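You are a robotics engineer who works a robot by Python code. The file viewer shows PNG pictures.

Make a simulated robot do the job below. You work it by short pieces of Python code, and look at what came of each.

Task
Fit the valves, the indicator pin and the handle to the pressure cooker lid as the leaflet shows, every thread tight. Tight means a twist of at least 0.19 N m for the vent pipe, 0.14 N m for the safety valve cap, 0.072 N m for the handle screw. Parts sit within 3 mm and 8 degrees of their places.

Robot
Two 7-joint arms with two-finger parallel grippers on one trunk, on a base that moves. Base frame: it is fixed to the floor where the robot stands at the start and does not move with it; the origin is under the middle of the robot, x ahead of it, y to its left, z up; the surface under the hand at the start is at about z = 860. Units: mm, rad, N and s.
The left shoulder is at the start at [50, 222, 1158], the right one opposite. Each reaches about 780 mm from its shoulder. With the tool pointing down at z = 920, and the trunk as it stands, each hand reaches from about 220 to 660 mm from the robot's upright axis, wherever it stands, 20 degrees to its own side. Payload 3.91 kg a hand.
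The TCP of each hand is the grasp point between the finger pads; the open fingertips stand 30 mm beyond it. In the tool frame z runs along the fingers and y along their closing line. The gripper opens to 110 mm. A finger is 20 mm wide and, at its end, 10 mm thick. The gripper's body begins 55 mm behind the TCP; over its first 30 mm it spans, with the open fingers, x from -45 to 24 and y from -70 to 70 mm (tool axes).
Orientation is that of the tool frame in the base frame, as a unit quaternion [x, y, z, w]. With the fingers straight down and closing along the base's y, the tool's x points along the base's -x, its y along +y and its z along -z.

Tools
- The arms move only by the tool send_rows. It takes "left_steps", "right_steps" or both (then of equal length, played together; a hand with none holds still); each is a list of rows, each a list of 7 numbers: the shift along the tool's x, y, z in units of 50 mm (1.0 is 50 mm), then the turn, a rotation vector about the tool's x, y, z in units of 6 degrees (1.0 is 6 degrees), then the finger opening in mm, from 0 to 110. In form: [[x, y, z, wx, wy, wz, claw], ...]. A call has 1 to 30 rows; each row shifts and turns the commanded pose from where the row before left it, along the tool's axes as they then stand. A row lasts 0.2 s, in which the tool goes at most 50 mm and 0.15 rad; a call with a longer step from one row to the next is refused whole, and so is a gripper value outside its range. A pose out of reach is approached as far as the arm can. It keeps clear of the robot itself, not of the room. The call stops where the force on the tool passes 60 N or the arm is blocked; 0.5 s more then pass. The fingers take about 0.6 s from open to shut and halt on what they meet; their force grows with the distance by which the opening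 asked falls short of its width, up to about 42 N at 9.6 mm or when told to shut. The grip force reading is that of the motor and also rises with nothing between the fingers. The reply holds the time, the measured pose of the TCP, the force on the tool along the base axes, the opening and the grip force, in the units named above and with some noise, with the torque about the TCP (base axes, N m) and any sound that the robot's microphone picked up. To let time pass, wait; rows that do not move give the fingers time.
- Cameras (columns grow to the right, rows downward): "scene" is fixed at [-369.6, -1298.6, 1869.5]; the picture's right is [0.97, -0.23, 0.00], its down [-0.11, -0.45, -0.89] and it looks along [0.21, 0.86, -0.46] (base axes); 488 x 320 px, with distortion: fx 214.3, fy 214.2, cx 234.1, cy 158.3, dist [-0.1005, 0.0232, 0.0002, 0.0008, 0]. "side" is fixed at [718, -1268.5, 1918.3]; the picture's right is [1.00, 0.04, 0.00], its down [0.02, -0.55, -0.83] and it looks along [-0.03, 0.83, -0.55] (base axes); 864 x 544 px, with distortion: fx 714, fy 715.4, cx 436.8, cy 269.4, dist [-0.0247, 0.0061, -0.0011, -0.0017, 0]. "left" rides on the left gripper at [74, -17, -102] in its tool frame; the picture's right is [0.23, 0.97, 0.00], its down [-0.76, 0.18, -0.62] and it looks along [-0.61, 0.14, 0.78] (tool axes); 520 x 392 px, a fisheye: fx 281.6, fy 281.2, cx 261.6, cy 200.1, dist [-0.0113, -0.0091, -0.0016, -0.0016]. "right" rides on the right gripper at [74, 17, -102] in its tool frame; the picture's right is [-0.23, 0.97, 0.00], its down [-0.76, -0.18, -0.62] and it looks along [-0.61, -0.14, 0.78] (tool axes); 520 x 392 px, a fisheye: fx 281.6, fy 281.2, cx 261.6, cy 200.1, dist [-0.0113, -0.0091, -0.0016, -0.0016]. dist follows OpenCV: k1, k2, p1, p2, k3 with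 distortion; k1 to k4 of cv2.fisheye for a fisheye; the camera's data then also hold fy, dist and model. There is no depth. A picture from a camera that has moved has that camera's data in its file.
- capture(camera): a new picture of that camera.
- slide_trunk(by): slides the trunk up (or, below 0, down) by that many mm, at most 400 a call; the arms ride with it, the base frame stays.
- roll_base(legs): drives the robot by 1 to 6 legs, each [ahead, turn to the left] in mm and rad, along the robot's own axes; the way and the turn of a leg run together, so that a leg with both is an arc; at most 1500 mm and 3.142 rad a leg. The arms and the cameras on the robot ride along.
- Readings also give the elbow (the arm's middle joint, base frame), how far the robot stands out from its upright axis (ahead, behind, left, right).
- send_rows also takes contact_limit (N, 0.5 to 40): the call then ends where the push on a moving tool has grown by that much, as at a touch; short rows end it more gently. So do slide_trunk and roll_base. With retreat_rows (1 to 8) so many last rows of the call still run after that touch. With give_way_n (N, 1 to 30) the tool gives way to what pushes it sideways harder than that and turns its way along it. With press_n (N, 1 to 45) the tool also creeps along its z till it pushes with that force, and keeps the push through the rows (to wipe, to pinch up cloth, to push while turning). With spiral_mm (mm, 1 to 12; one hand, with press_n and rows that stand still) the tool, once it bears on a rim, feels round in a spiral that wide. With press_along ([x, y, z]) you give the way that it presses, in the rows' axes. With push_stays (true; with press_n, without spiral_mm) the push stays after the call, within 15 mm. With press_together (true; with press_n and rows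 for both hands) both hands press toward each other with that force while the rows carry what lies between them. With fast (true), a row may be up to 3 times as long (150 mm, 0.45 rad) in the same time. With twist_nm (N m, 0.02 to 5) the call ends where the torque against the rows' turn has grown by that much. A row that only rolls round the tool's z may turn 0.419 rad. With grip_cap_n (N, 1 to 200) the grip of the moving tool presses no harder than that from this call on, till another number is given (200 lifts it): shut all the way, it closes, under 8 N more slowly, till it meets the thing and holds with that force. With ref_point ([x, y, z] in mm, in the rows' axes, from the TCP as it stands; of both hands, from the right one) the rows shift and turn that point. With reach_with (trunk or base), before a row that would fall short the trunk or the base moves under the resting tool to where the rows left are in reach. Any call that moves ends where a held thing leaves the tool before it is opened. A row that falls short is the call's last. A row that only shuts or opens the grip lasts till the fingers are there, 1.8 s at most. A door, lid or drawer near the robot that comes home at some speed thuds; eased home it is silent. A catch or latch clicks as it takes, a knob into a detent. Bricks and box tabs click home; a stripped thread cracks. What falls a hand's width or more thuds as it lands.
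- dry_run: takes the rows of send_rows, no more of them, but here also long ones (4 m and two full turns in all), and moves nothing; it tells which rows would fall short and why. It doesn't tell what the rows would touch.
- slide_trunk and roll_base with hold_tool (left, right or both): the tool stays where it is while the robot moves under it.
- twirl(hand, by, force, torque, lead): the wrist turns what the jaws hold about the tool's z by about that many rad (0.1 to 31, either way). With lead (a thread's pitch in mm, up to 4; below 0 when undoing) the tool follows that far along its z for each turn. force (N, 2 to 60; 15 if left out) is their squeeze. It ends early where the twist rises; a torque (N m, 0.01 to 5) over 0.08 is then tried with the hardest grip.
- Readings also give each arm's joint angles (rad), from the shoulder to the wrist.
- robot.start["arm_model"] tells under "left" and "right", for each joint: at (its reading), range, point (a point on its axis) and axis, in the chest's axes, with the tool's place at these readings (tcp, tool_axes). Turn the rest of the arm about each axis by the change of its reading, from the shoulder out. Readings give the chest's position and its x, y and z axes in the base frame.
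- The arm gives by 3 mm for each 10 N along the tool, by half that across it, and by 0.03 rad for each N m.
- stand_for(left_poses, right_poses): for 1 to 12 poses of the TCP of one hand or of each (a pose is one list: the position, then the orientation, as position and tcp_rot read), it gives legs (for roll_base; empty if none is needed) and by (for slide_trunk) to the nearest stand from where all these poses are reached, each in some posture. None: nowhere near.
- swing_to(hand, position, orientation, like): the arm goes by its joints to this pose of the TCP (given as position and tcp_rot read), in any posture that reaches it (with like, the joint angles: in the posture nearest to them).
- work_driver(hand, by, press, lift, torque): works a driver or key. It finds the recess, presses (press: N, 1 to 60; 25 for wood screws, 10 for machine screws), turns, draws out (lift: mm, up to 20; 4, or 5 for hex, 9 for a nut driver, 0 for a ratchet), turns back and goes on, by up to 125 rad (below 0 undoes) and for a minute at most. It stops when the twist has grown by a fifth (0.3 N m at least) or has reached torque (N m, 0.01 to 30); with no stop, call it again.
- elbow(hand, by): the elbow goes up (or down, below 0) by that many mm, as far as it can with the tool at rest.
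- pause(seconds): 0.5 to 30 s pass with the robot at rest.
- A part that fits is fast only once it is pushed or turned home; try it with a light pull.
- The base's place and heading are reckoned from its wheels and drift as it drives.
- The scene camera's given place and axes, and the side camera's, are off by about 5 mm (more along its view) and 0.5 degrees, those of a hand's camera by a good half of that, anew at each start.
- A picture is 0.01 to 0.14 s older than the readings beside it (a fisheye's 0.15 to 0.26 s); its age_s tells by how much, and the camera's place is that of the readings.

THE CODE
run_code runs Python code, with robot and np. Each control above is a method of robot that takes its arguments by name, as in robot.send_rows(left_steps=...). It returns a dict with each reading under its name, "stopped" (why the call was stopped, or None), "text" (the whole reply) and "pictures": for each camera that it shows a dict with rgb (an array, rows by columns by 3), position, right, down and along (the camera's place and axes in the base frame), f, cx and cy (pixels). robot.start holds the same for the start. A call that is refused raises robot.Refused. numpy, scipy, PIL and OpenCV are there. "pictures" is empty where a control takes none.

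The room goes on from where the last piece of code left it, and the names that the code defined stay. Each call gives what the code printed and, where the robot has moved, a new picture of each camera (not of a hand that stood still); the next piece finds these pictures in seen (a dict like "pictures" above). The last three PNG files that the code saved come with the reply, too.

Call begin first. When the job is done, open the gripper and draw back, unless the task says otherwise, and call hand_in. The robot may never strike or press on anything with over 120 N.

Request:
begin()

```text
The code runs in /workdir/runs/start0.
time: 0.0
left_position: [397.7, 392.4, 1239.6]
left_tcp_rot: [0.0, 1.0, 0.0, 0.0]
left_force: [0.8, -0.4, -1.6]
left_moment: [0.01, 0.01, 0.0]
left_finger_gap: 110.1
left_gripper_force: 0.1
left_joint angles: [-0.265, 2.318, 0.497, 1.408, 2.272, -1.784, 0.208]
left_elbow: [121.8, 433.5, 1355.6]
right_position: [403.5, -3.9, 1122.2]
right_tcp_rot: [0.002, 1.0, 0.0, 0.0]
right_force: [-0.1, -0.3, 0.1]
right_moment: [-0.02, 0.01, 0.01]
right_finger_gap: 110.1
right_gripper_force: 0.1
right_joint angles: [1.995, 0.253, -1.587, 1.566, -1.159, 1.662, -1.812]
right_elbow: [319.9, -277.7, 1277.8]
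trunk travel left (down, up): [-400.0, 82.0]
robot x, y, heading: [0.5, 0.7, -0.003]
stands out: [449.0, 293.0, 504.0, 332.0]
chest position: [-0.7, -0.0, 1158.8]
chest axes: [[1.0, 0.0, 0.0], [0.0, 1.0, 0.0], [0.0, 0.0, 1.0]]
at 0 s; pictures: scene, right, left, side
```

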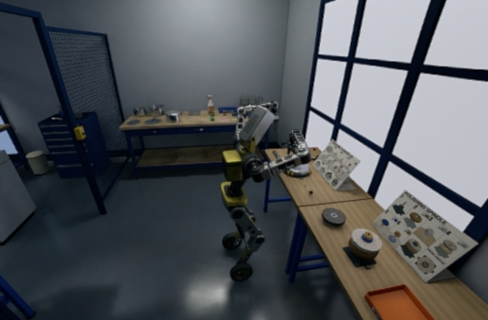

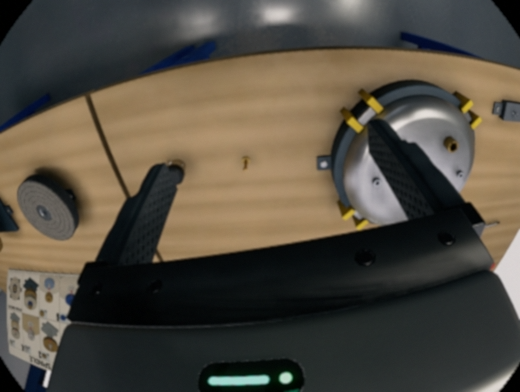

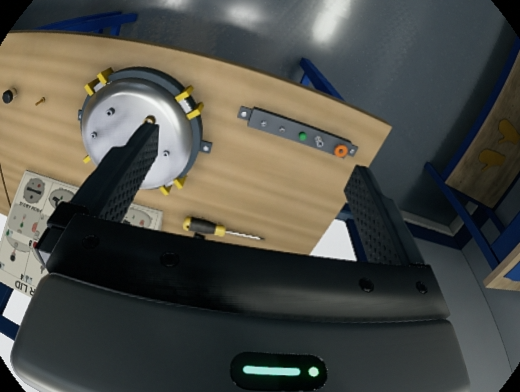

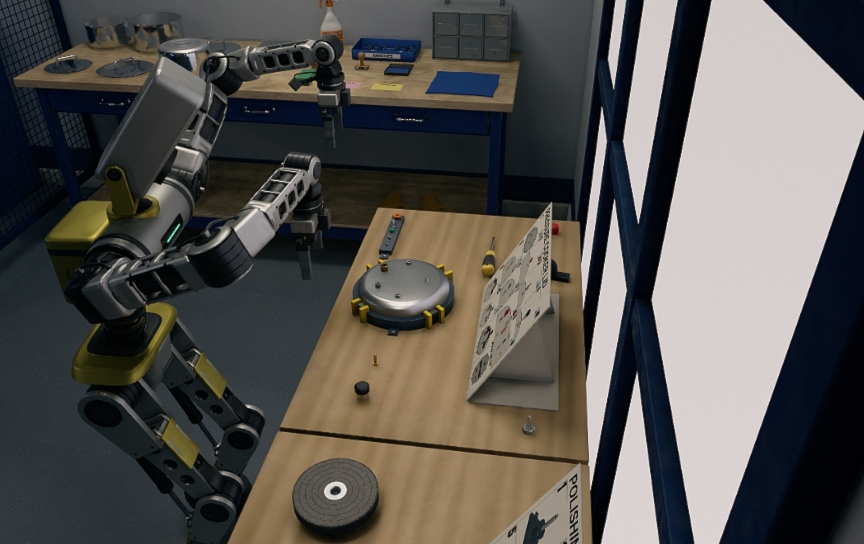

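```python
import numpy as np, cv2, json
from PIL import Image
from scipy.spatial.transform import Rotation as R
s=robot.start
print(s.keys())
for k,v in s['pictures'].items():
    print(k,{a:(b if a!='rgb' else b.shape) for a,b in v.items()})
print(s['arm_model'])
def save(img,name,sc=1,box=None):
    if box is not None:
        img=img[box[1]:box[3],box[0]:box[2]]
    if sc!=1: img=cv2.resize(img,None,fx=sc,fy=sc,interpolation=cv2.INTER_CUBIC)
    Image.fromarray(img).save(name)
save(s['pictures']['side']['rgb'],'a.png',3,(320,180,620,460))
save(s['pictures']['left']['rgb'],'b.png',2.5)
```

```text
dict_keys(['stopped', 'text', 'time', 'left_position', 'left_tcp_rot', 'left_force', 'left_moment', 'left_finger_gap', 'left_gripper_force', 'left_joint angles', 'left_elbow', 'right_position', 'right_tcp_rot', 'right_force', 'right_moment', 'right_finger_gap', 'right_gripper_force', 'right_joint angles', 'right_elbow', 'trunk travel left (down, up)', 'robot x, y, heading', 'stands out', 'chest position', 'chest axes', 'pictures', 'arm_model'])
scene {'position': array([ -369.6, -1298.6,  1869.5]), 'right': array([ 0.972 , -0.2349,  0.    ]), 'down': array([-0.1086, -0.4496, -0.8866]), 'along': array([ 0.2082,  0.8618, -0.4625]), 'f': 214.3, 'cx': 234.1, 'cy': 158.3, 'fy': 214.2, 'dist': array([-0.1005,  0.0232,  0.0002,  0.0008,  0.    ]), 'model': 'radial', 'age_s': 0.092, 'rgb': (320, 488, 3)}
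right {'position': array([ 330.6,   13.9, 1223. ]), 'right': array([2.275e-01, 9.738e-01, 6.000e-04]), 'down': array([ 0.7597, -0.1779,  0.6255]), 'along': array([ 0.6091, -0.1418, -0.7803]), 'f': 281.6, 'cx': 261.6, 'cy': 200.1, 'fy': 281.2, 'dist': array([-0.0113, -0.0091, -0.0016, -0.0016]), 'model': 'fisheye', 'age_s': 0.225, 'rgb': (392, 520, 3)}
left {'position': array([ 323.5,  376.1, 1341.3]), 'right': array([-0.2282,  0.9736, -0.0016]), 'down': array([0.7607, 0.1793, 0.6238]), 'along': array([ 0.6077,  0.1411, -0.7815]), 'f': 281.6, 'cx': 261.6, 'cy': 200.1, 'fy': 281.2, 'dist': array([-0.0113, -0.0091, -0.0016, -0.0016]), 'model': 'fisheye', 'age_s': 0.222, 'rgb': (392, 520, 3)}
side {'position': array([  718. , -1268.5,  1918.3]), 'right': array([0.9992, 0.0399, 0.    ]), 'down': array([ 0.022 , -0.5522, -0.8334]), 'along': array([-0.0332,  0.8327, -0.5527]), 'f': 714.0, 'cx': 436.8, 'cy': 269.4, 'fy': 715.4, 'dist': array([-0.0247,  0.0061, -0.0011, -0.0017,  0.    ]), 'model': 'radial', 'age_s': 0.1, 'rgb': (544, 864, 3)}
{'left': {'at': [-0.26529, 2.31832, 0.4969, 1.40761, 2.2719, -1.78373, 0.20769], 'range': [[-1.15192, 2.96706], [-0.40143, 2.56563], [-2.56563, 2.56563], [0.03491, 2.51327], [-2.86234, 2.86234], [-2.00713, 2.00713], [-3.00197, 3.00197]], 'point': [[50.0, 157.8, 0.0], [50.0, 222.2, 0.0], [65.9, 287.7, 58.6], [121.9, 434.0, 197.4], [210.5, 431.0, 229.5], [397.8, 391.7, 271.0], [397.8, 391.7, 216.0]], 'axis': [[0.0, -1.0, 0.0], [0.965, 0.0, -0.2622], [-0.1783, -0.7333, -0.6561], [0.2909, 0.5977, -0.7471], [-0.9565, 0.2006, -0.212], [-0.2054, -0.9787, 0.0005], [-0.0005, 0.0006, 1.0]], 'slides': [False, False, False, False, False, False, False], 'tcp': [397.9, 391.6, 81.0], 'tool_axes': [[-1.0, -0.0009, -0.0005], [-0.0009, 1.0, -0.0006], [0.0005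, -0.0006, -1.0]]}, 'right': {'at': [1.99561, 0.25325, -1.58668, 1.56573, -1.1596, 1.6612, -1.81183], 'range': [[-1.15192, 2.96706], [-0.40143, 2.56563], [-2.56563, 2.56563], [0.03491, 2.51327], [-2.86234, 2.86234], [-2.00713, 2.00713], [-3.00197, 3.00197]], 'point': [[50.0, -157.8, 0.0], [50.0, -222.2, 0.0], [128.7, -244.6, 35.6], [317.2, -277.5, 120.5], [356.9, -193.5, 136.9], [403.7, -4.2, 154.6], [403.8, -4.1, 99.6]], 'axis': [[0.0, -1.0, 0.0], [0.4122, 0.0, -0.9111], [0.882, -0.2506, 0.399], [-0.4085, 0.0154, 0.9126], [0.2393, 0.9667, 0.0908], [-0.9707, 0.2403, -0.0005], [0.0006, 0.0004, -1.0]], 'slides': [False, False, False, False, False, False, False], 'tcp': [403.8, -4.1, -35.4], 'tool_axes': [[-1.0, 0.0016, -0.0006], [0.0016, 1.0, 0.0004], [0.0006, 0.0004, -1.0]]}}
at 0 s; pictures: a.png, b.png
```

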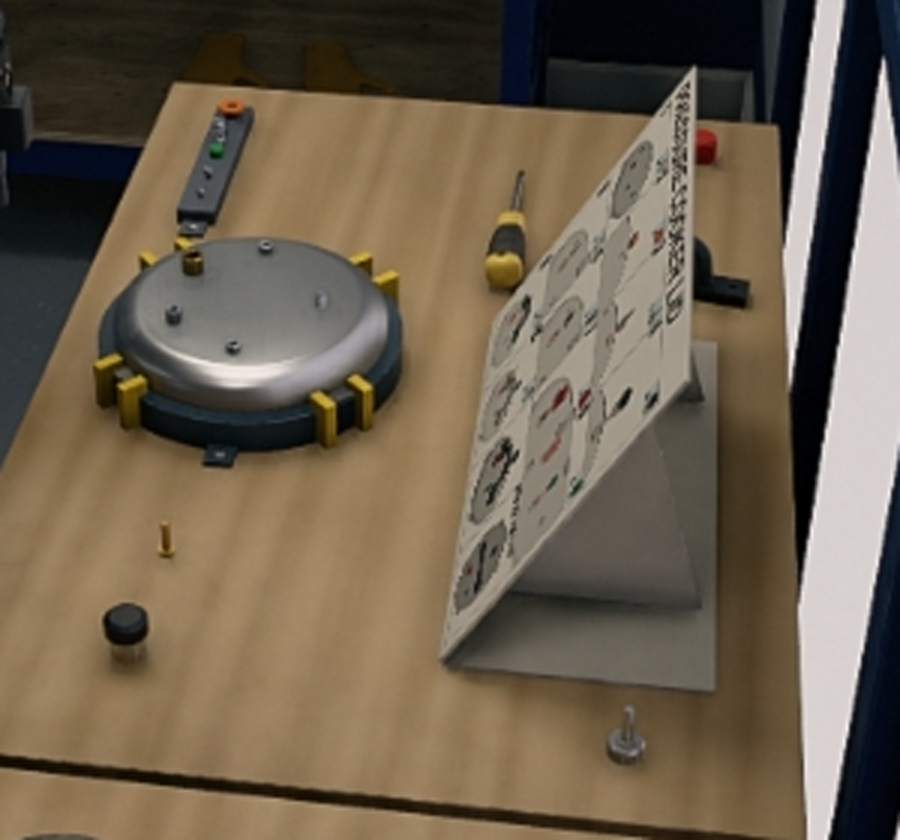

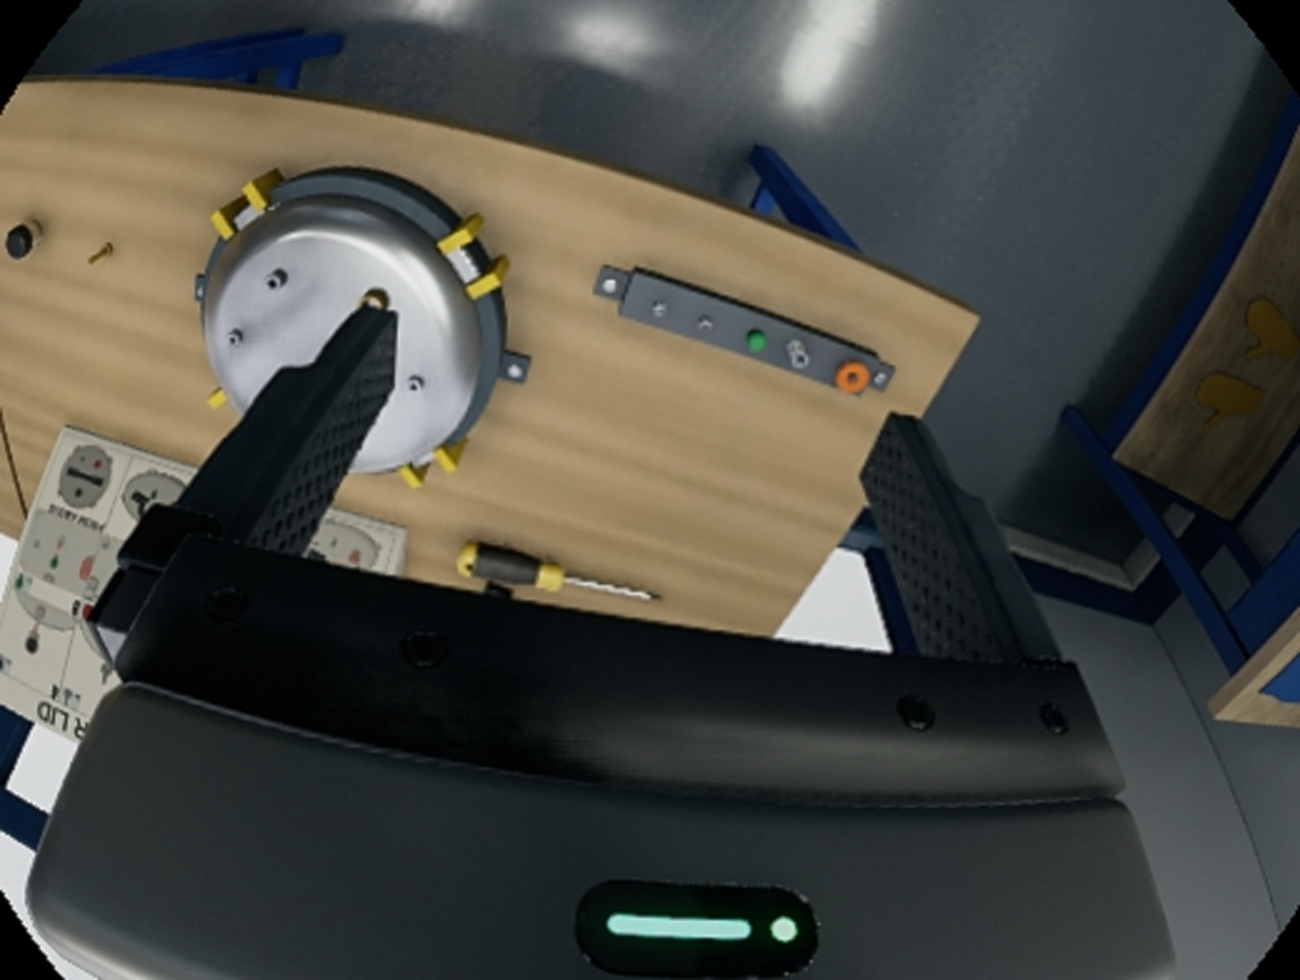

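```python
def ray(p,u,v):
    K=np.array([[p['f'],0,p['cx']],[0,p['fy'],p['cy']],[0,0,1.]])
    pt=np.array([[[u,v]]],float)
    if p['model']=='fisheye':
        n=cv2.fisheye.undistortPoints(pt,K,np.array(p['dist'],float).reshape(4,1))[0,0]
    else:
        n=cv2.undistortPoints(pt,K,np.array(p['dist'],float))[0,0]
    d=n[0]*np.array(p['right'])+n[1]*np.array(p['down'])+np.array(p['along'])
    return np.array(p['position'],float),d/np.linalg.norm(d)
def onz(p,u,v,z):
    o,d=ray(p,u,v); return o+d*(z-o[2])/d[2]
def proj(p,X):
    X=np.atleast_2d(np.array(X,float))-np.array(p['position'])
    c=np.stack([X@np.array(p['right']),X@np.array(p['down']),X@np.array(p['along'])],1)
    k=p['dist']
    if p['model']=='fisheye':
        r=np.hypot(c[:,0],c[:,1]); th=np.arctan2(r,c[:,2])
        td=th*(1+k[0]*th**2+k[1]*th**4+k[2]*th**6+k[3]*th**8)
        s_=td/np.maximum(r,1e-9)
        return np.stack([p['f']*c[:,0]*s_+p['cx'],p['fy']*c[:,1]*s_+p['cy']],1)
    x=c[:,0]/c[:,2]; y=c[:,1]/c[:,2]; r2=x*x+y*y
    f=1+k[0]*r2+k[1]*r2**2+k[4]*r2**3
    xd=x*f+2*k[2]*x*y+k[3]*(r2+2*x*x); yd=y*f+k[2]*(r2+2*y*y)+2*k[3]*x*y
    return np.stack([p['f']*xd+p['cx'],p['fy']*yd+p['cy']],1)
def tri(obs):
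    A=np.zeros((3,3));b=np.zeros(3);rs=[]
    for p,u,v in obs:
        o,d=ray(p,u,v);M=np.eye(3)-np.outer(d,d);A+=M;b+=M@o;rs.append((o,M))
    X=np.linalg.solve(A,b)
    return X,[round(float(np.linalg.norm(M@(X-o))),2) for o,M in rs]
np.set_printoptions(precision=2,suppress=True,linewidth=160)
P=s['pictures']
sd=P['side'];L=P['left'];Rr=P['right']
print('brass boss',tri([(sd,384,266),(L,150,120),(Rr,452,145)]))
print('orange',tri([(sd,397,216),(L,341,151)]))
print('green',tri([(sd,392,230),(L,303,136)]))
print('black knob',tri([(sd,362,386),(L,8,96),(Rr,178,172)]))
print('leaflet corner near-right',tri([(sd,467,400),(L,26,171)]))
print('leaflet corner near-left',tri([(sd,485,285),(L,162,211)]))
for n,(u,v) in dict(sd_h=(488,270),sd_tip=(493,238),red=(555,229),handle=(565,277),pipe=(529,430),brass=(375,364),leafbr=(558,409),corner=(579,222),corner2=(378,208)).items():
    print(n,onz(sd,u,v,865))
```

```text
brass boss (array([523.82, 234.53, 928.8 ]), [1.36, 1.56, 2.0])
orange (array([528.16, 577.23, 881.29]), [2.24, 2.24])
green (array([519.62, 498.33, 878.5 ]), [1.09, 1.09])
black knob (array([ 516.03, -158.93,  885.11]), [1.26, 3.41, 3.46])
leaflet corner near-right (array([ 739.37, -170.92,  864.42]), [1.87, 1.87])
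leaflet corner near-left (array([780.06, 243.78, 867.57]), [2.56, 2.56])
sd_h [791.29 320.95 865.  ]
sd_tip [808.87 486.78 865.  ]
red [991.36 544.99 865.  ]
handle [993.25 295.67 865.  ]
pipe [ 862.02 -253.31  865.  ]
brass [532.46 -67.18 865.  ]
leafbr [ 925.89 -192.25  865.  ]
corner [1066.83  589.12  865.  ]
corner2 [461.15 650.74 865.  ]
at 0 s; pictures: none, as the robot has not moved
```

```python
last={'r':robot.start}
grip={'left':110.,'right':110.}
def upd(r):
    last['r']=r; return r
def pose(h,r=None):
    r=r or last['r']
    return np.array(r[h+'_position'],float),R.from_quat(r[h+'_tcp_rot'])
DOWN=R.from_quat([0,1,0,0])
def ori(yaw=0,pitch=0,roll=0):
    # yaw about base z; pitch>0 tilts fingers forward (along yawed +x)
    return R.from_euler('z',yaw,degrees=True)*R.from_euler('y',-pitch,degrees=True)*R.from_euler('x',roll,degrees=True)*DOWN
def rows_to(p0,r0,p1,r1,g,step=40,astep=0.13,n=None):
    dp=np.array(p1,float)-p0; rv=(r0.inv()*r1).as_rotvec()
    n=n or max(1,int(np.ceil(np.linalg.norm(dp)/step)),int(np.ceil(np.linalg.norm(rv)/astep)))
    rows=[];r=r0
    for i in range(n):
        rows.append(list(r.inv().apply(dp/n)/50)+list(rv/n/np.radians(6))+[g])
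        r=r*R.from_rotvec(rv/n)
    return [[float(x) for x in row] for row in rows]
def show(r,h):
    p,q=pose(h,r)
    print(h,'t=%.1f'%r['time'],'pos',p,'z',q.apply([0,0,1]).round(3),'yaw %.1f'%np.degrees(np.arctan2(*(-q.apply([1,0,0]))[[1,0]])),'F',r[h+'_force'],'M',r[h+'_moment'],'gap',r[h+'_finger_gap'],'gf',r[h+'_gripper_force'],'stop',r['stopped'])
def goto(h,p1=None,r1=None,g=None,step=40,astep=0.13,quiet=False,**kw):
    p0,r0=pose(h)
    if p1 is None:p1=p0
    if r1 is None:r1=r0
    if g is not None: grip[h]=g
    rows=rows_to(p0,r0,p1,r1,grip[h],step,astep)
    while rows:
        r=upd(robot.send_rows(**{h+'_steps':rows[:30]},**kw)); rows=rows[30:]
        if r['stopped']: break
    if not quiet or r['stopped']: show(r,h)
    return r
def dry(h,p1,r1):
    p0,r0=pose(h)
    rows=rows_to(p0,r0,p1,r1,grip[h],100,0.3)
    r=robot.dry_run(**{h+'_steps':rows}); print(r['text']); return r
def cap(c):
    r=robot.capture(camera=c); return r['pictures'][c]
dry('right',[640,10,1130],ori(0,35))
r=goto('right',[640,10,1130],ori(0,35))
print(r['text']); print(r['pictures'].keys())
pl=cap('right'); save(np.rot90(pl['rgb'],2).copy(),'a.png',2.5)
```

```text
every row is in reach
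right t=1.7 pos [ 640.6   11.7 1133.5] z [ 0.57 -0.   -0.82] yaw 0.2 F [-0.3, -0.5, 0.4] M [0.01, -0.02, 0.01] gap 110.1 gf 0.1 stop None
time: 1.7
left_position: [397.7, 392.5, 1239.7]
left_tcp_rot: [0.0, 1.0, 0.0, 0.0]
left_force: [0.5, -0.1, -0.2]
left_moment: [0.01, 0.01, 0.0]
left_finger_gap: 110.1
left_gripper_force: 0.1
left_joint angles: [-0.265, 2.318, 0.497, 1.408, 2.272, -1.784, 0.208]
left_elbow: [121.8, 433.5, 1355.6]
right_position: [640.6, 11.7, 1133.5]
right_tcp_rot: [-0.001, 0.955, -0.001, 0.296]
right_force: [-0.3, -0.5, 0.4]
right_moment: [0.01, -0.02, 0.01]
right_finger_gap: 110.1
right_gripper_force: 0.1
right_joint angles: [1.904, -0.035, -1.724, 0.827, -1.679, 1.285, -2.246]
right_elbow: [330.8, -193.0, 1252.1]
right joints allow a turn about the tool's z of: [5.236, -0.698]
trunk travel left (down, up): [-400.0, 82.0]
robot x, y, heading: [0.5, 0.7, -0.003]
stands out: [666.0, 293.0, 504.0, 293.0]
chest position: [-0.8, 0.1, 1158.8]
chest axes: [[1.0, 0.0, 0.0001], [0.0, 1.0, -0.0001], [-0.0001, 0.0001, 1.0]]
dict_keys([])
at 2 s; pictures: scene, right, side, a.png
```

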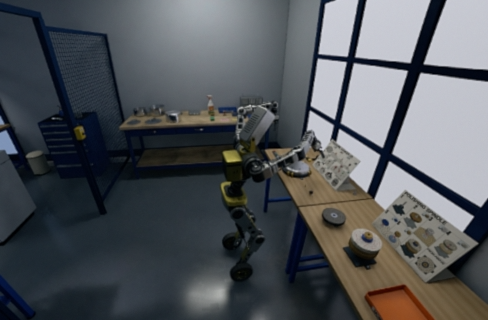

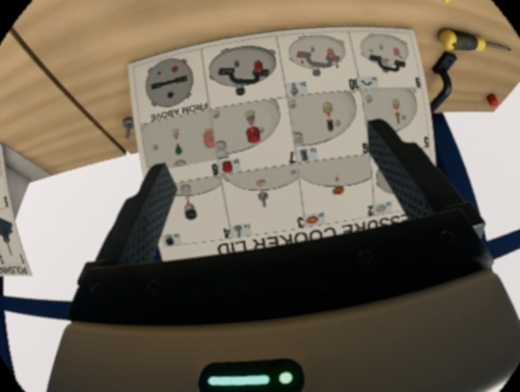

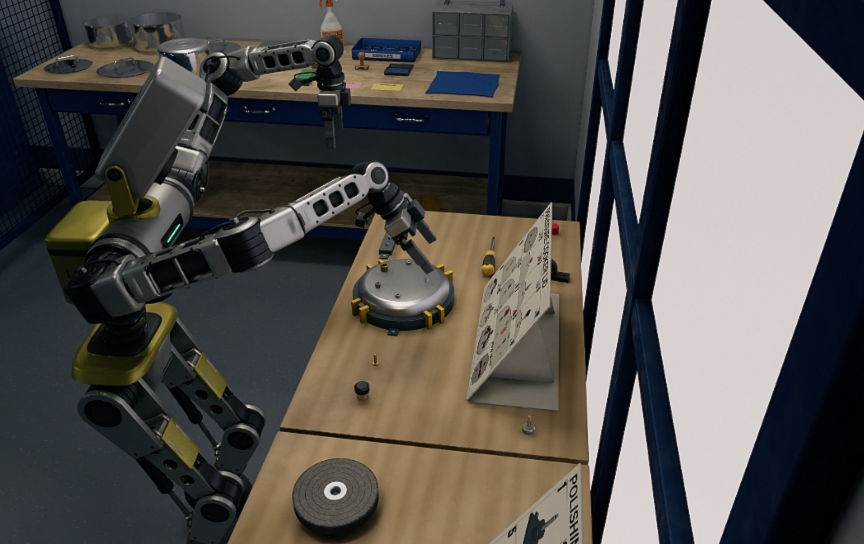

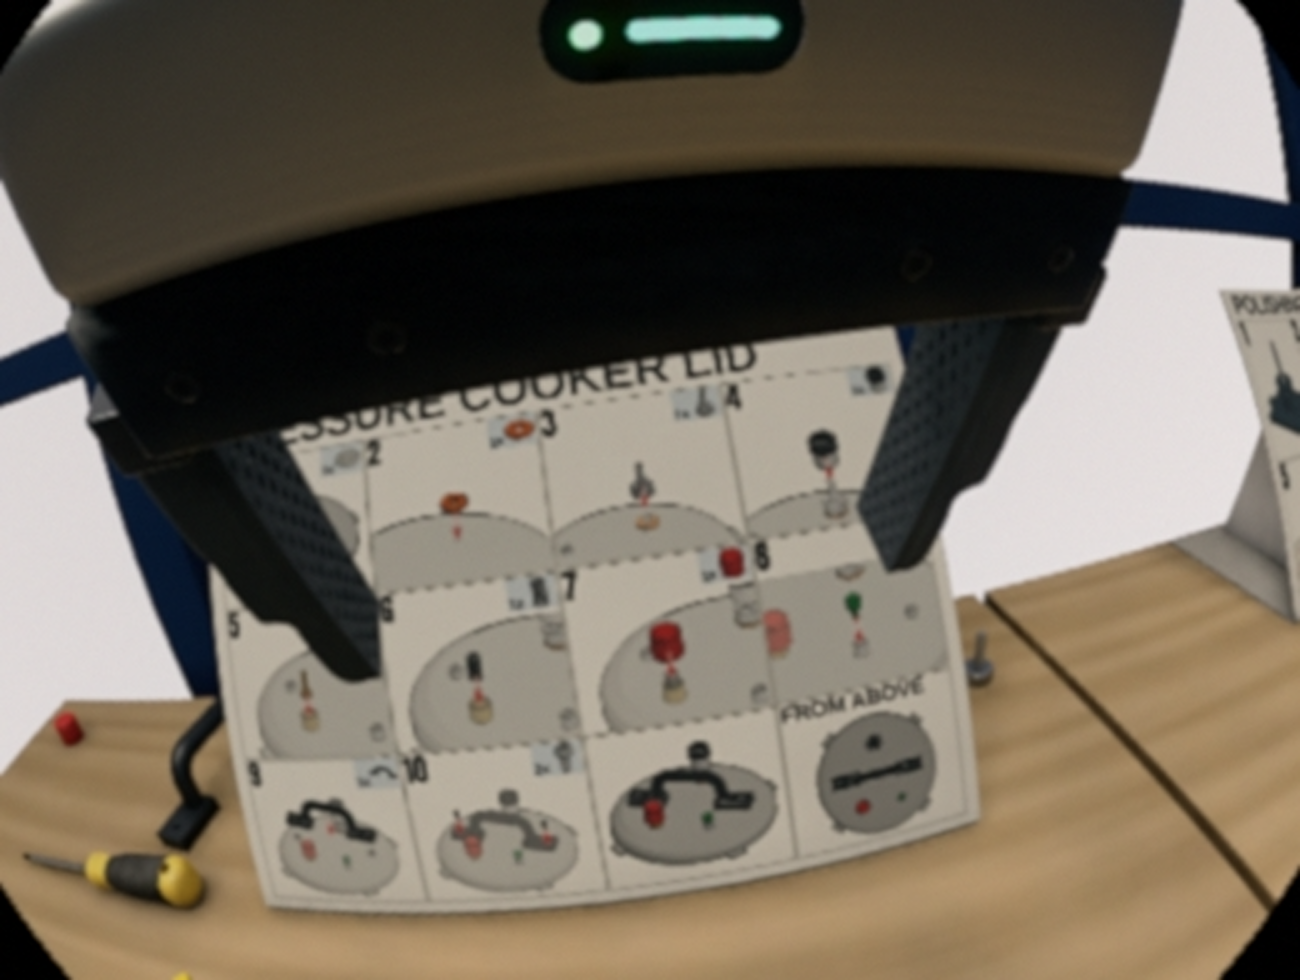

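```python
pics={'leafR':pl}
r=goto('right',[400,-250,1130],ori(0,0))
dry('left',[720,140,1130],ori(0,45))
```

```text
right t=4.0 pos [ 398.2 -254.  1126.1] z [ 0.02  0.   -1.  ] yaw 0.2 F [0.4, -1.0, -0.3] M [-0.02, 0.01, -0.03] gap 110.1 gf 0.1 stop None
left hand would fall short: row 4, 5 (row 4: joint 1, 2 at its end (1 is at the shoulder); short by 40.0 mm and 0.07 rad; another posture of the arm reaches the last pose; with reach_with the robot looks for a place from which the rows are in reach)
at 4 s; pictures: scene, right, side
```

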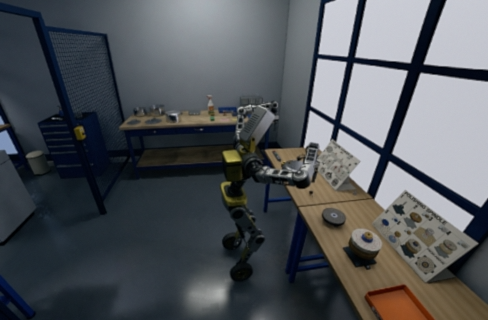

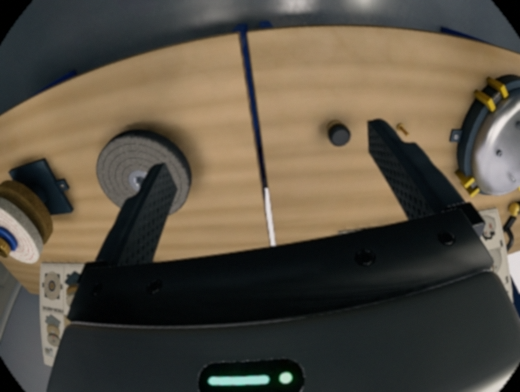

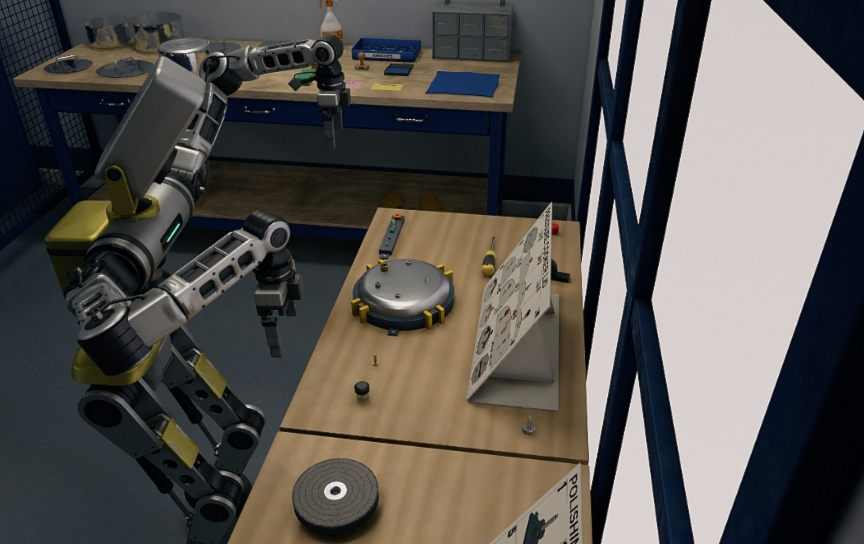

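```python
AM=robot.start['arm_model']
from scipy.optimize import least_squares
def fk(h,q,full=False):
    m=AM[h]; Rm=np.eye(3); t=np.zeros(3); pts=[]
    for i in range(7):
        a=np.array(m['axis'][i]);a/=np.linalg.norm(a);p=np.array(m['point'][i])
        pts.append(Rm@p+t)
        Ri=R.from_rotvec(a*(q[i]-m['at'][i])).as_matrix()
        t=t+Rm@(p-Ri@p); Rm=Rm@Ri
    pos=Rm@np.array(m['tcp'])+t; rot=R.from_matrix(Rm@np.array(m['tool_axes']).T)
    return (pos,rot,np.array(pts)) if full else (pos,rot)
def chest(r=None):
    r=r or last['r']; return np.array(r['chest position']),R.from_matrix(np.array(r['chest axes']).T)
def ik(h,p,rot,q0,w=1.0):
    c,cr=chest(); p=cr.inv().apply(np.array(p)-c); rot=cr.inv()*rot
    rg=np.array(AM[h]['range']); q0=np.clip(np.array(q0,float),rg[:,0]+.03,rg[:,1]-.03)
    def f(q):
        a,b=fk(h,q); return np.r_[a-p,300*(b*rot.inv()).as_rotvec(),w*(q-q0)]
    s_=least_squares(f,q0,bounds=(rg[:,0]+.02,rg[:,1]-.02))
    e=np.linalg.norm(s_.fun[:6]); return s_.x,e,cr.apply(fk(h,s_.x,True)[2][3])+c
c,cr=chest()
a,b=fk('right',last['r']['right_joint angles']); print(a+c,b.as_quat(),last['r']['right_joint angles'])
rng=np.random.default_rng(0)
for tgt,o in [([500,300,1050],ori()),([720,140,1130],ori(0,45))]:
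    print(tgt)
    for i in range(14):
        rg=np.array(AM['left']['range'])
        q,e,el=ik('left',tgt,o,rng.uniform(rg[:,0],rg[:,1]))
        if e<2: print(q,el)
```

```text
[ 397.13 -253.57 1125.98] [-0.    1.    0.    0.01] [2.082, 0.997, -1.676, 1.871, -1.218, 1.785, -2.244]
[500, 300, 1050]
[ 2.33 -0.25  2.55  1.45 -2.49 -1.13 -0.6 ] [ 272.13  159.1  1347.45]
[ 2.21 -0.38  2.31  1.45 -2.25 -1.26 -0.73] [ 283.41  125.46 1317.03]
[-1.06  2.32  1.06  1.46 -1.22  1.49 -2.61] [ 242.1   428.94 1255.54]
[ 1.47  0.84 -1.14  1.45 -1.69  1.91 -2.56] [ 261.31  432.23 1145.58]
[ 1.92  0.87 -1.83  1.46 -1.35  1.61 -2.58] [ 246.25  436.96 1224.76]
[ 1.37  0.81 -0.99  1.45  1.37 -1.99  0.57] [ 265.82  425.54 1127.19]
[-0.79  2.52  0.55  1.45  2.27 -1.24  0.38] [ 237.36  388.3  1321.05]
[ 2.31 -0.28  2.51  1.46  0.69  1.15  2.52] [ 273.96  152.87 1343.03]
[ 1.37  0.81 -0.99  1.45  1.37 -1.99  0.57] [ 265.81  425.55 1127.18]
[720, 140, 1130]
[ 1.47  0.14 -0.77  0.83  0.56 -1.33  0.44] [ 346.49  248.81 1144.78]
[ 1.36 -0.11 -0.12  0.83 -0.03 -1.41  0.17] [ 342.72  187.2  1115.66]
[ 1.42  0.07 -0.57  0.83 -2.76  1.37 -2.78] [ 346.55  232.15 1131.29]
at 4 s; pictures: none, as the robot has not moved
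```

```python
def swing(h,p,rot,like=None):
    kw={} if like is None else {'like':[float(x) for x in like]}
    r=upd(robot.swing_to(hand=h,position=[float(x) for x in p],orientation=[float(x) for x in rot.as_quat()],**kw)); show(r,h); print(r[h+'_joint angles']); return r
q,e,el=ik('left',[430,380,1180],ori(),[1.92,0.87,-1.83,1.46,1.79,-1.61,0.56]); print(q,e,el)
r=swing('left',[430,380,1180],ori(),q)
dry('left',[720,140,1130],ori(0,45))
```

```text
[ 2.2   1.06 -1.74  1.46  1.84 -1.98  0.43] 0.0017786433383461862 [ 183.5   472.45 1251.58]
left t=9.5 pos [ 430.2  381.1 1179.6] z [ 0.  0. -1.] yaw 0.1 F [-0.2, 0.3, -0.8] M [-0.01, 0.01, -0.01] gap 110.1 gf 0.0 stop None
[2.19, 1.063, -1.728, 1.466, 1.834, -1.979, 0.436]
every row is in reach
at 10 s; pictures: scene, left, side
```

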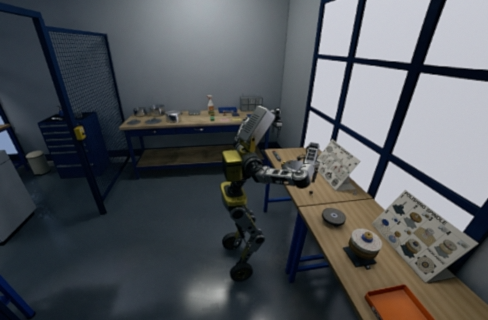

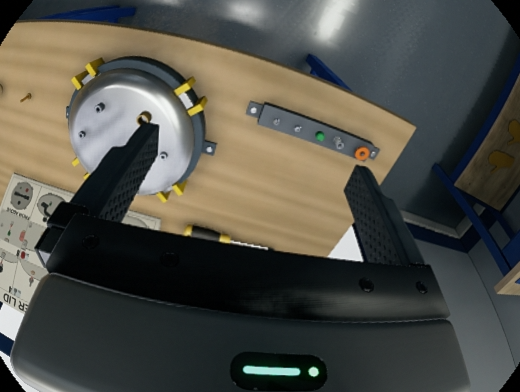

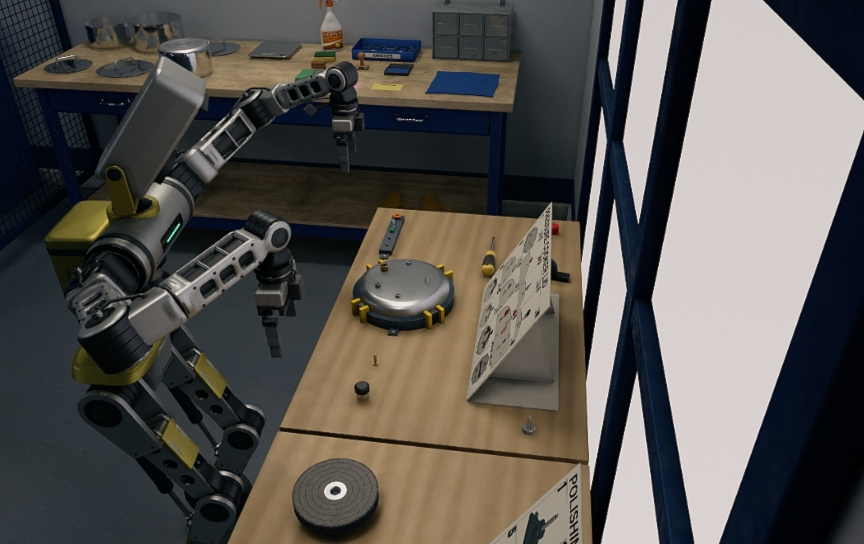

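```python
def capavg(c,n=3):
    ps=[cap(c) for i in range(n)]
    p=dict(ps[-1]); p['rgb']=np.mean([x['rgb'].astype(float) for x in ps],0).round().astype(np.uint8)
    for k in ['position','right','down','along']:
        p[k]=np.mean([x[k] for x in ps],0)
    return p
def rect(p,o,ex,ey,w,h,sc):
    # plane image: origin o (top-left), ex right, ey down, size in mm
    uu,vv=np.meshgrid((np.arange(int(w*sc))+.5)/sc,(np.arange(int(h*sc))+.5)/sc)
    X=np.array(o)+uu.reshape(-1,1)*np.array(ex)+vv.reshape(-1,1)*np.array(ey)
    m=proj(p,X).astype(np.float32).reshape(uu.shape+(2,))
    return cv2.remap(p['rgb'],m[...,0],m[...,1],cv2.INTER_CUBIC)
def look(p,X,half=60,N=900,up=(0,0,1)):
    # virtual pinhole view centred on X
    d=np.array(X,float)-p['position']; d/=np.linalg.norm(d)
    ex=np.cross(d,up); ex/=np.linalg.norm(ex); ey=np.cross(d,ex)
    return rect(p,np.array(X)-half*ex-half*ey,ex,ey,2*half,2*half,N/(2*half))
r=goto('left',[720,140,1130],ori(0,45))
robot.pause(seconds=0.5)
pl2=capavg('left'); pics['leafL1']=pl2
save(np.rot90(pl2['rgb'],2).copy(),'a.png',2.5)
```

```text
left t=12.0 pos [ 720.7  139.1 1125.9] z [ 0.7   0.   -0.71] yaw -0.1 F [0.1, -0.5, 0.2] M [-0.02, -0.01, -0.01] gap 110.1 gf 0.1 stop None
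at 12 s; pictures: scene, left, side, a.png
```

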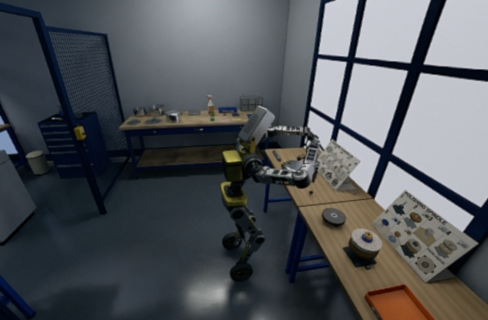

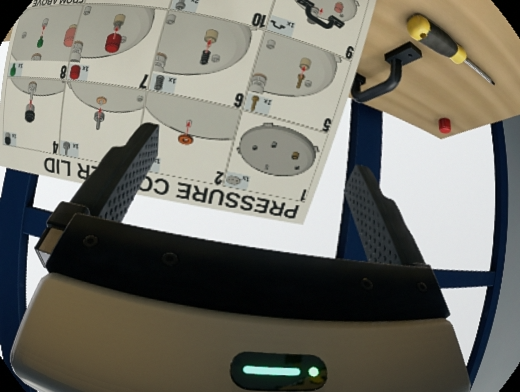

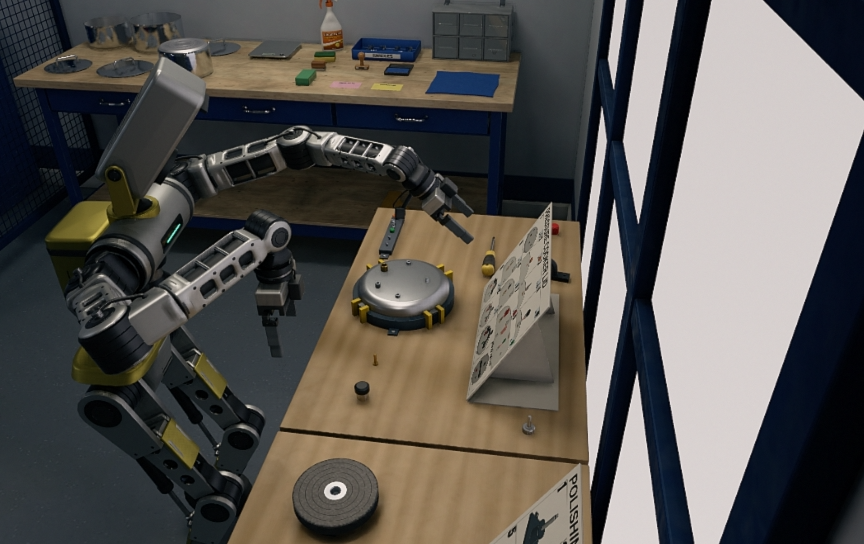

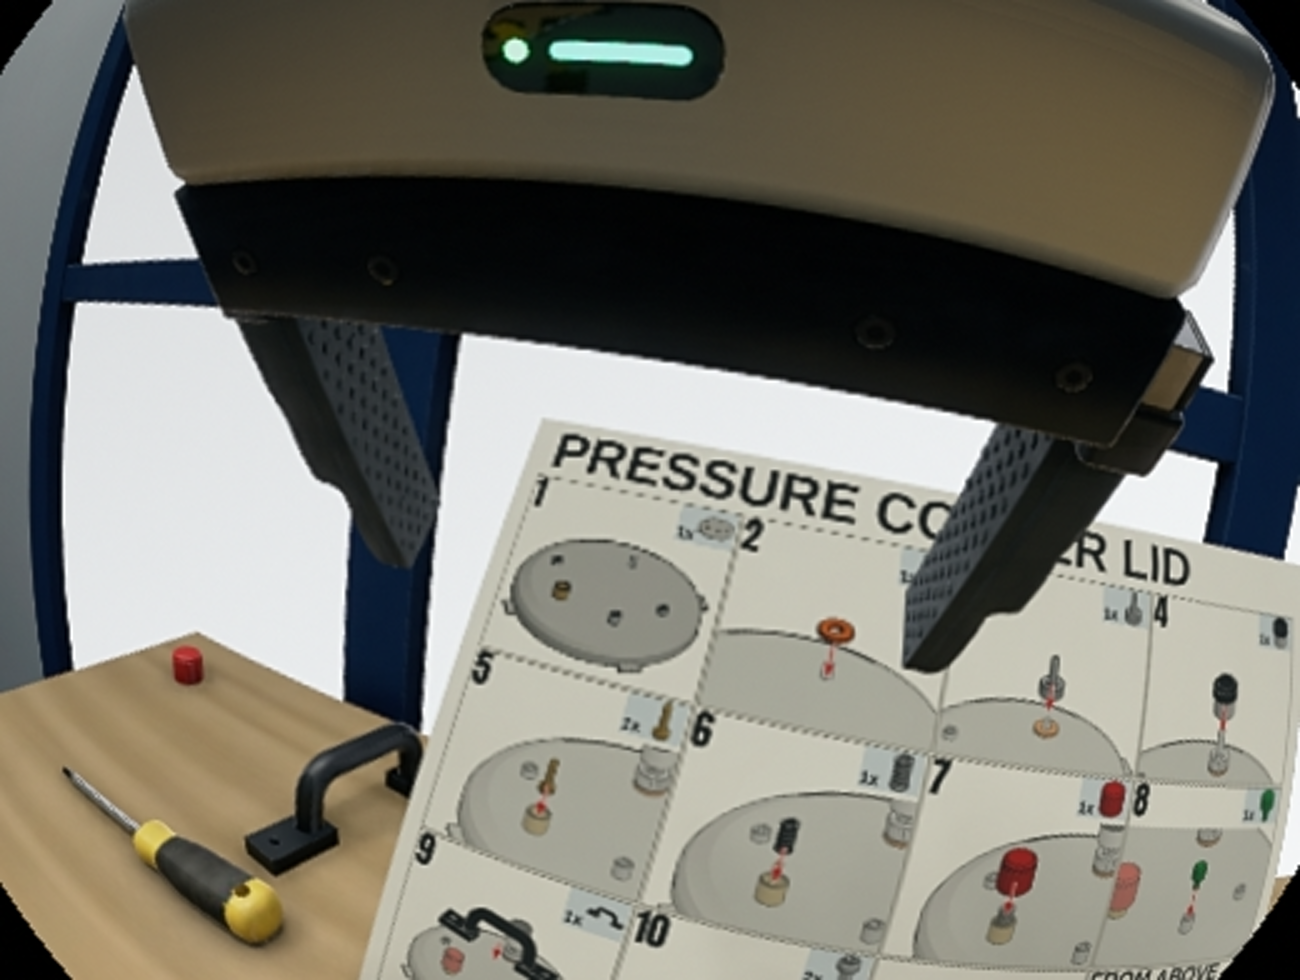

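```python
def un(u,v,sc=2.5): return 519.5-(u/sc-0.0)+0.0,391.5-(v/sc-0.0)
TL,e=tri([(sd,551,203),(pl2,*un(543,419))]); print(TL,e)
BL,e=tri([(sd,485,285),(L,162,211),(pics['leafR'],*un(270,905))]); print(BL,e)
BR,e=tri([(sd,467,400),(L,26,171),(pics['leafR'],*un(980,818))]); print(BR,e)
print('red',tri([(sd,555,229),(pl2,*un(187,665)),(pics['leafR'],*un(68,728))]))
print('sd tip',tri([(sd,493,237),(pl2,*un(65,769)),(pics['leafR'],*un(24,857))]))
print('pipe',tri([(sd,529,429),(pics['leafR'],*un(980,672))]))
ex=(BR-BL)/np.linalg.norm(BR-BL); ey=BL-TL; ey-=ex*(ey@ex); H=np.linalg.norm(ey); ey/=H; W=np.linalg.norm(BR-BL); print(W,H,ex,ey)
LF=(TL,ex,ey)
save(rect(pl2,TL,ex,ey,W,H,3.3),'a.png')
save(rect(pics['leafR'],TL,ex,ey,W,H,3.3),'b.png')
```

```text
[ 927.15  225.86 1123.04] [2.15, 2.15]
[782.39 242.44 870.11] [0.73, 5.82, 6.03]
[ 741.96 -170.64  866.21] [4.86, 1.5, 6.07]
red (array([988.78, 531.4 , 878.12]), [4.53, 3.68, 6.7])
sd tip (array([808.64, 481.98, 876.01]), [4.14, 2.25, 3.7])
pipe (array([ 865.82, -251.26,  870.58]), [5.28, 5.28])
415.06998229580284 291.8980185103583 [-0.1  -1.   -0.01] [-0.5   0.06 -0.87]
at 12 s; pictures: a.png, b.png
```

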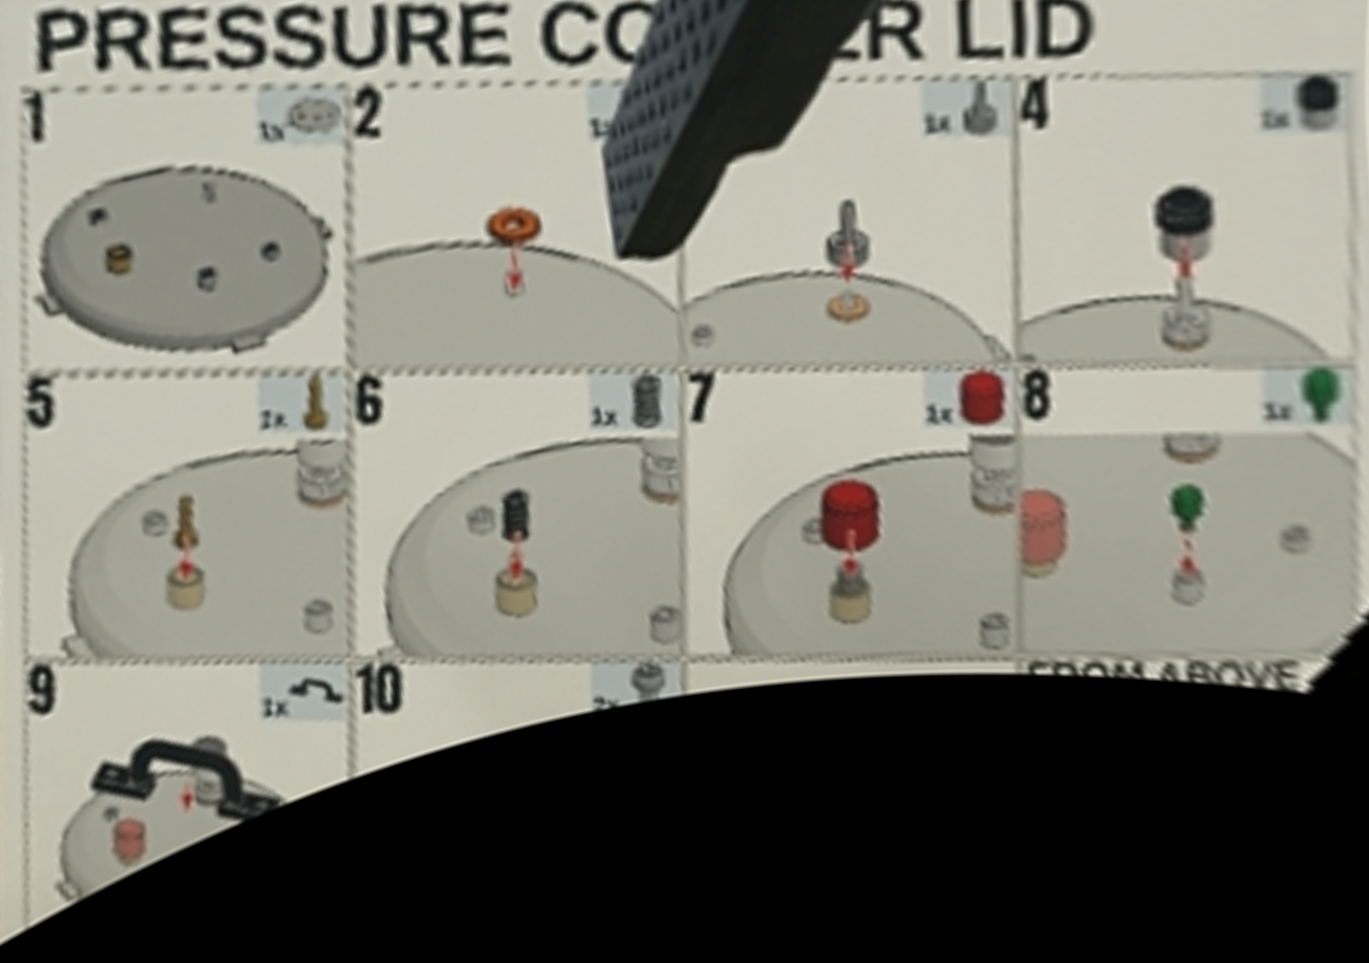

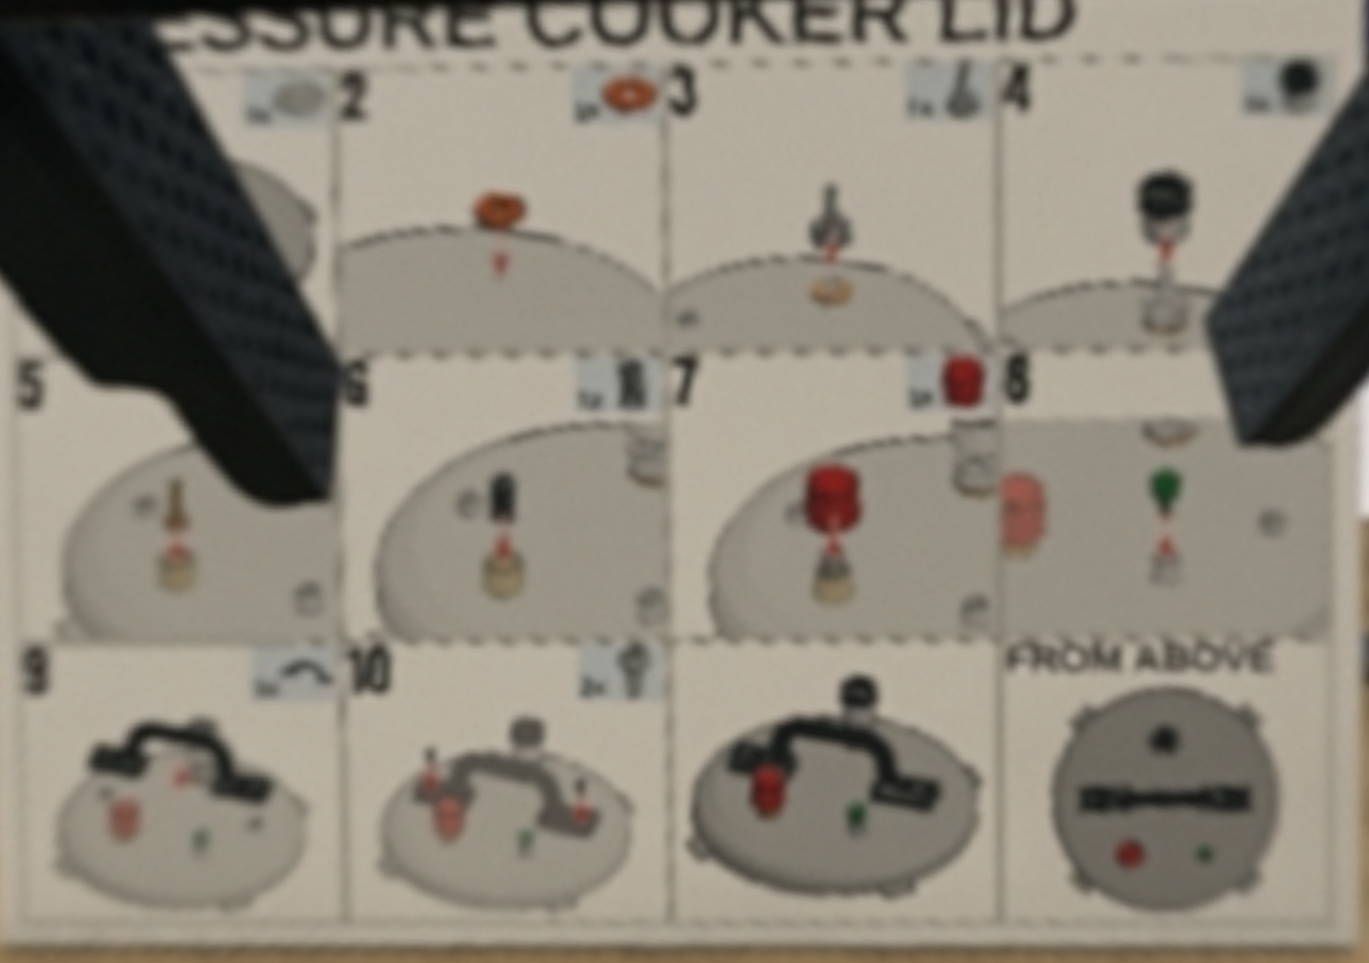

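```python
dry('left',[760,110,1020],ori(-15,48))
r=goto('left',[760,110,1020],ori(-15,48))
robot.pause(seconds=0.5)
pl3=capavg('left'); pics['leafL2']=pl3
save(rect(pl3,TL+ey*100,ex,ey,W,H-100,3.8),'a.png')
dry('left',[740,0,1020],ori(-15,48))
```

```text
every row is in reach
left t=13.5 pos [ 760.4  108.6 1022.7] z [ 0.72 -0.2  -0.67] yaw -15.0 F [0.1, 0.2, 1.1] M [-0.01, 0.01, 0.02] gap 110.1 gf 0.1 stop None
every row is in reach
at 14 s; pictures: scene, left, side, a.png
```

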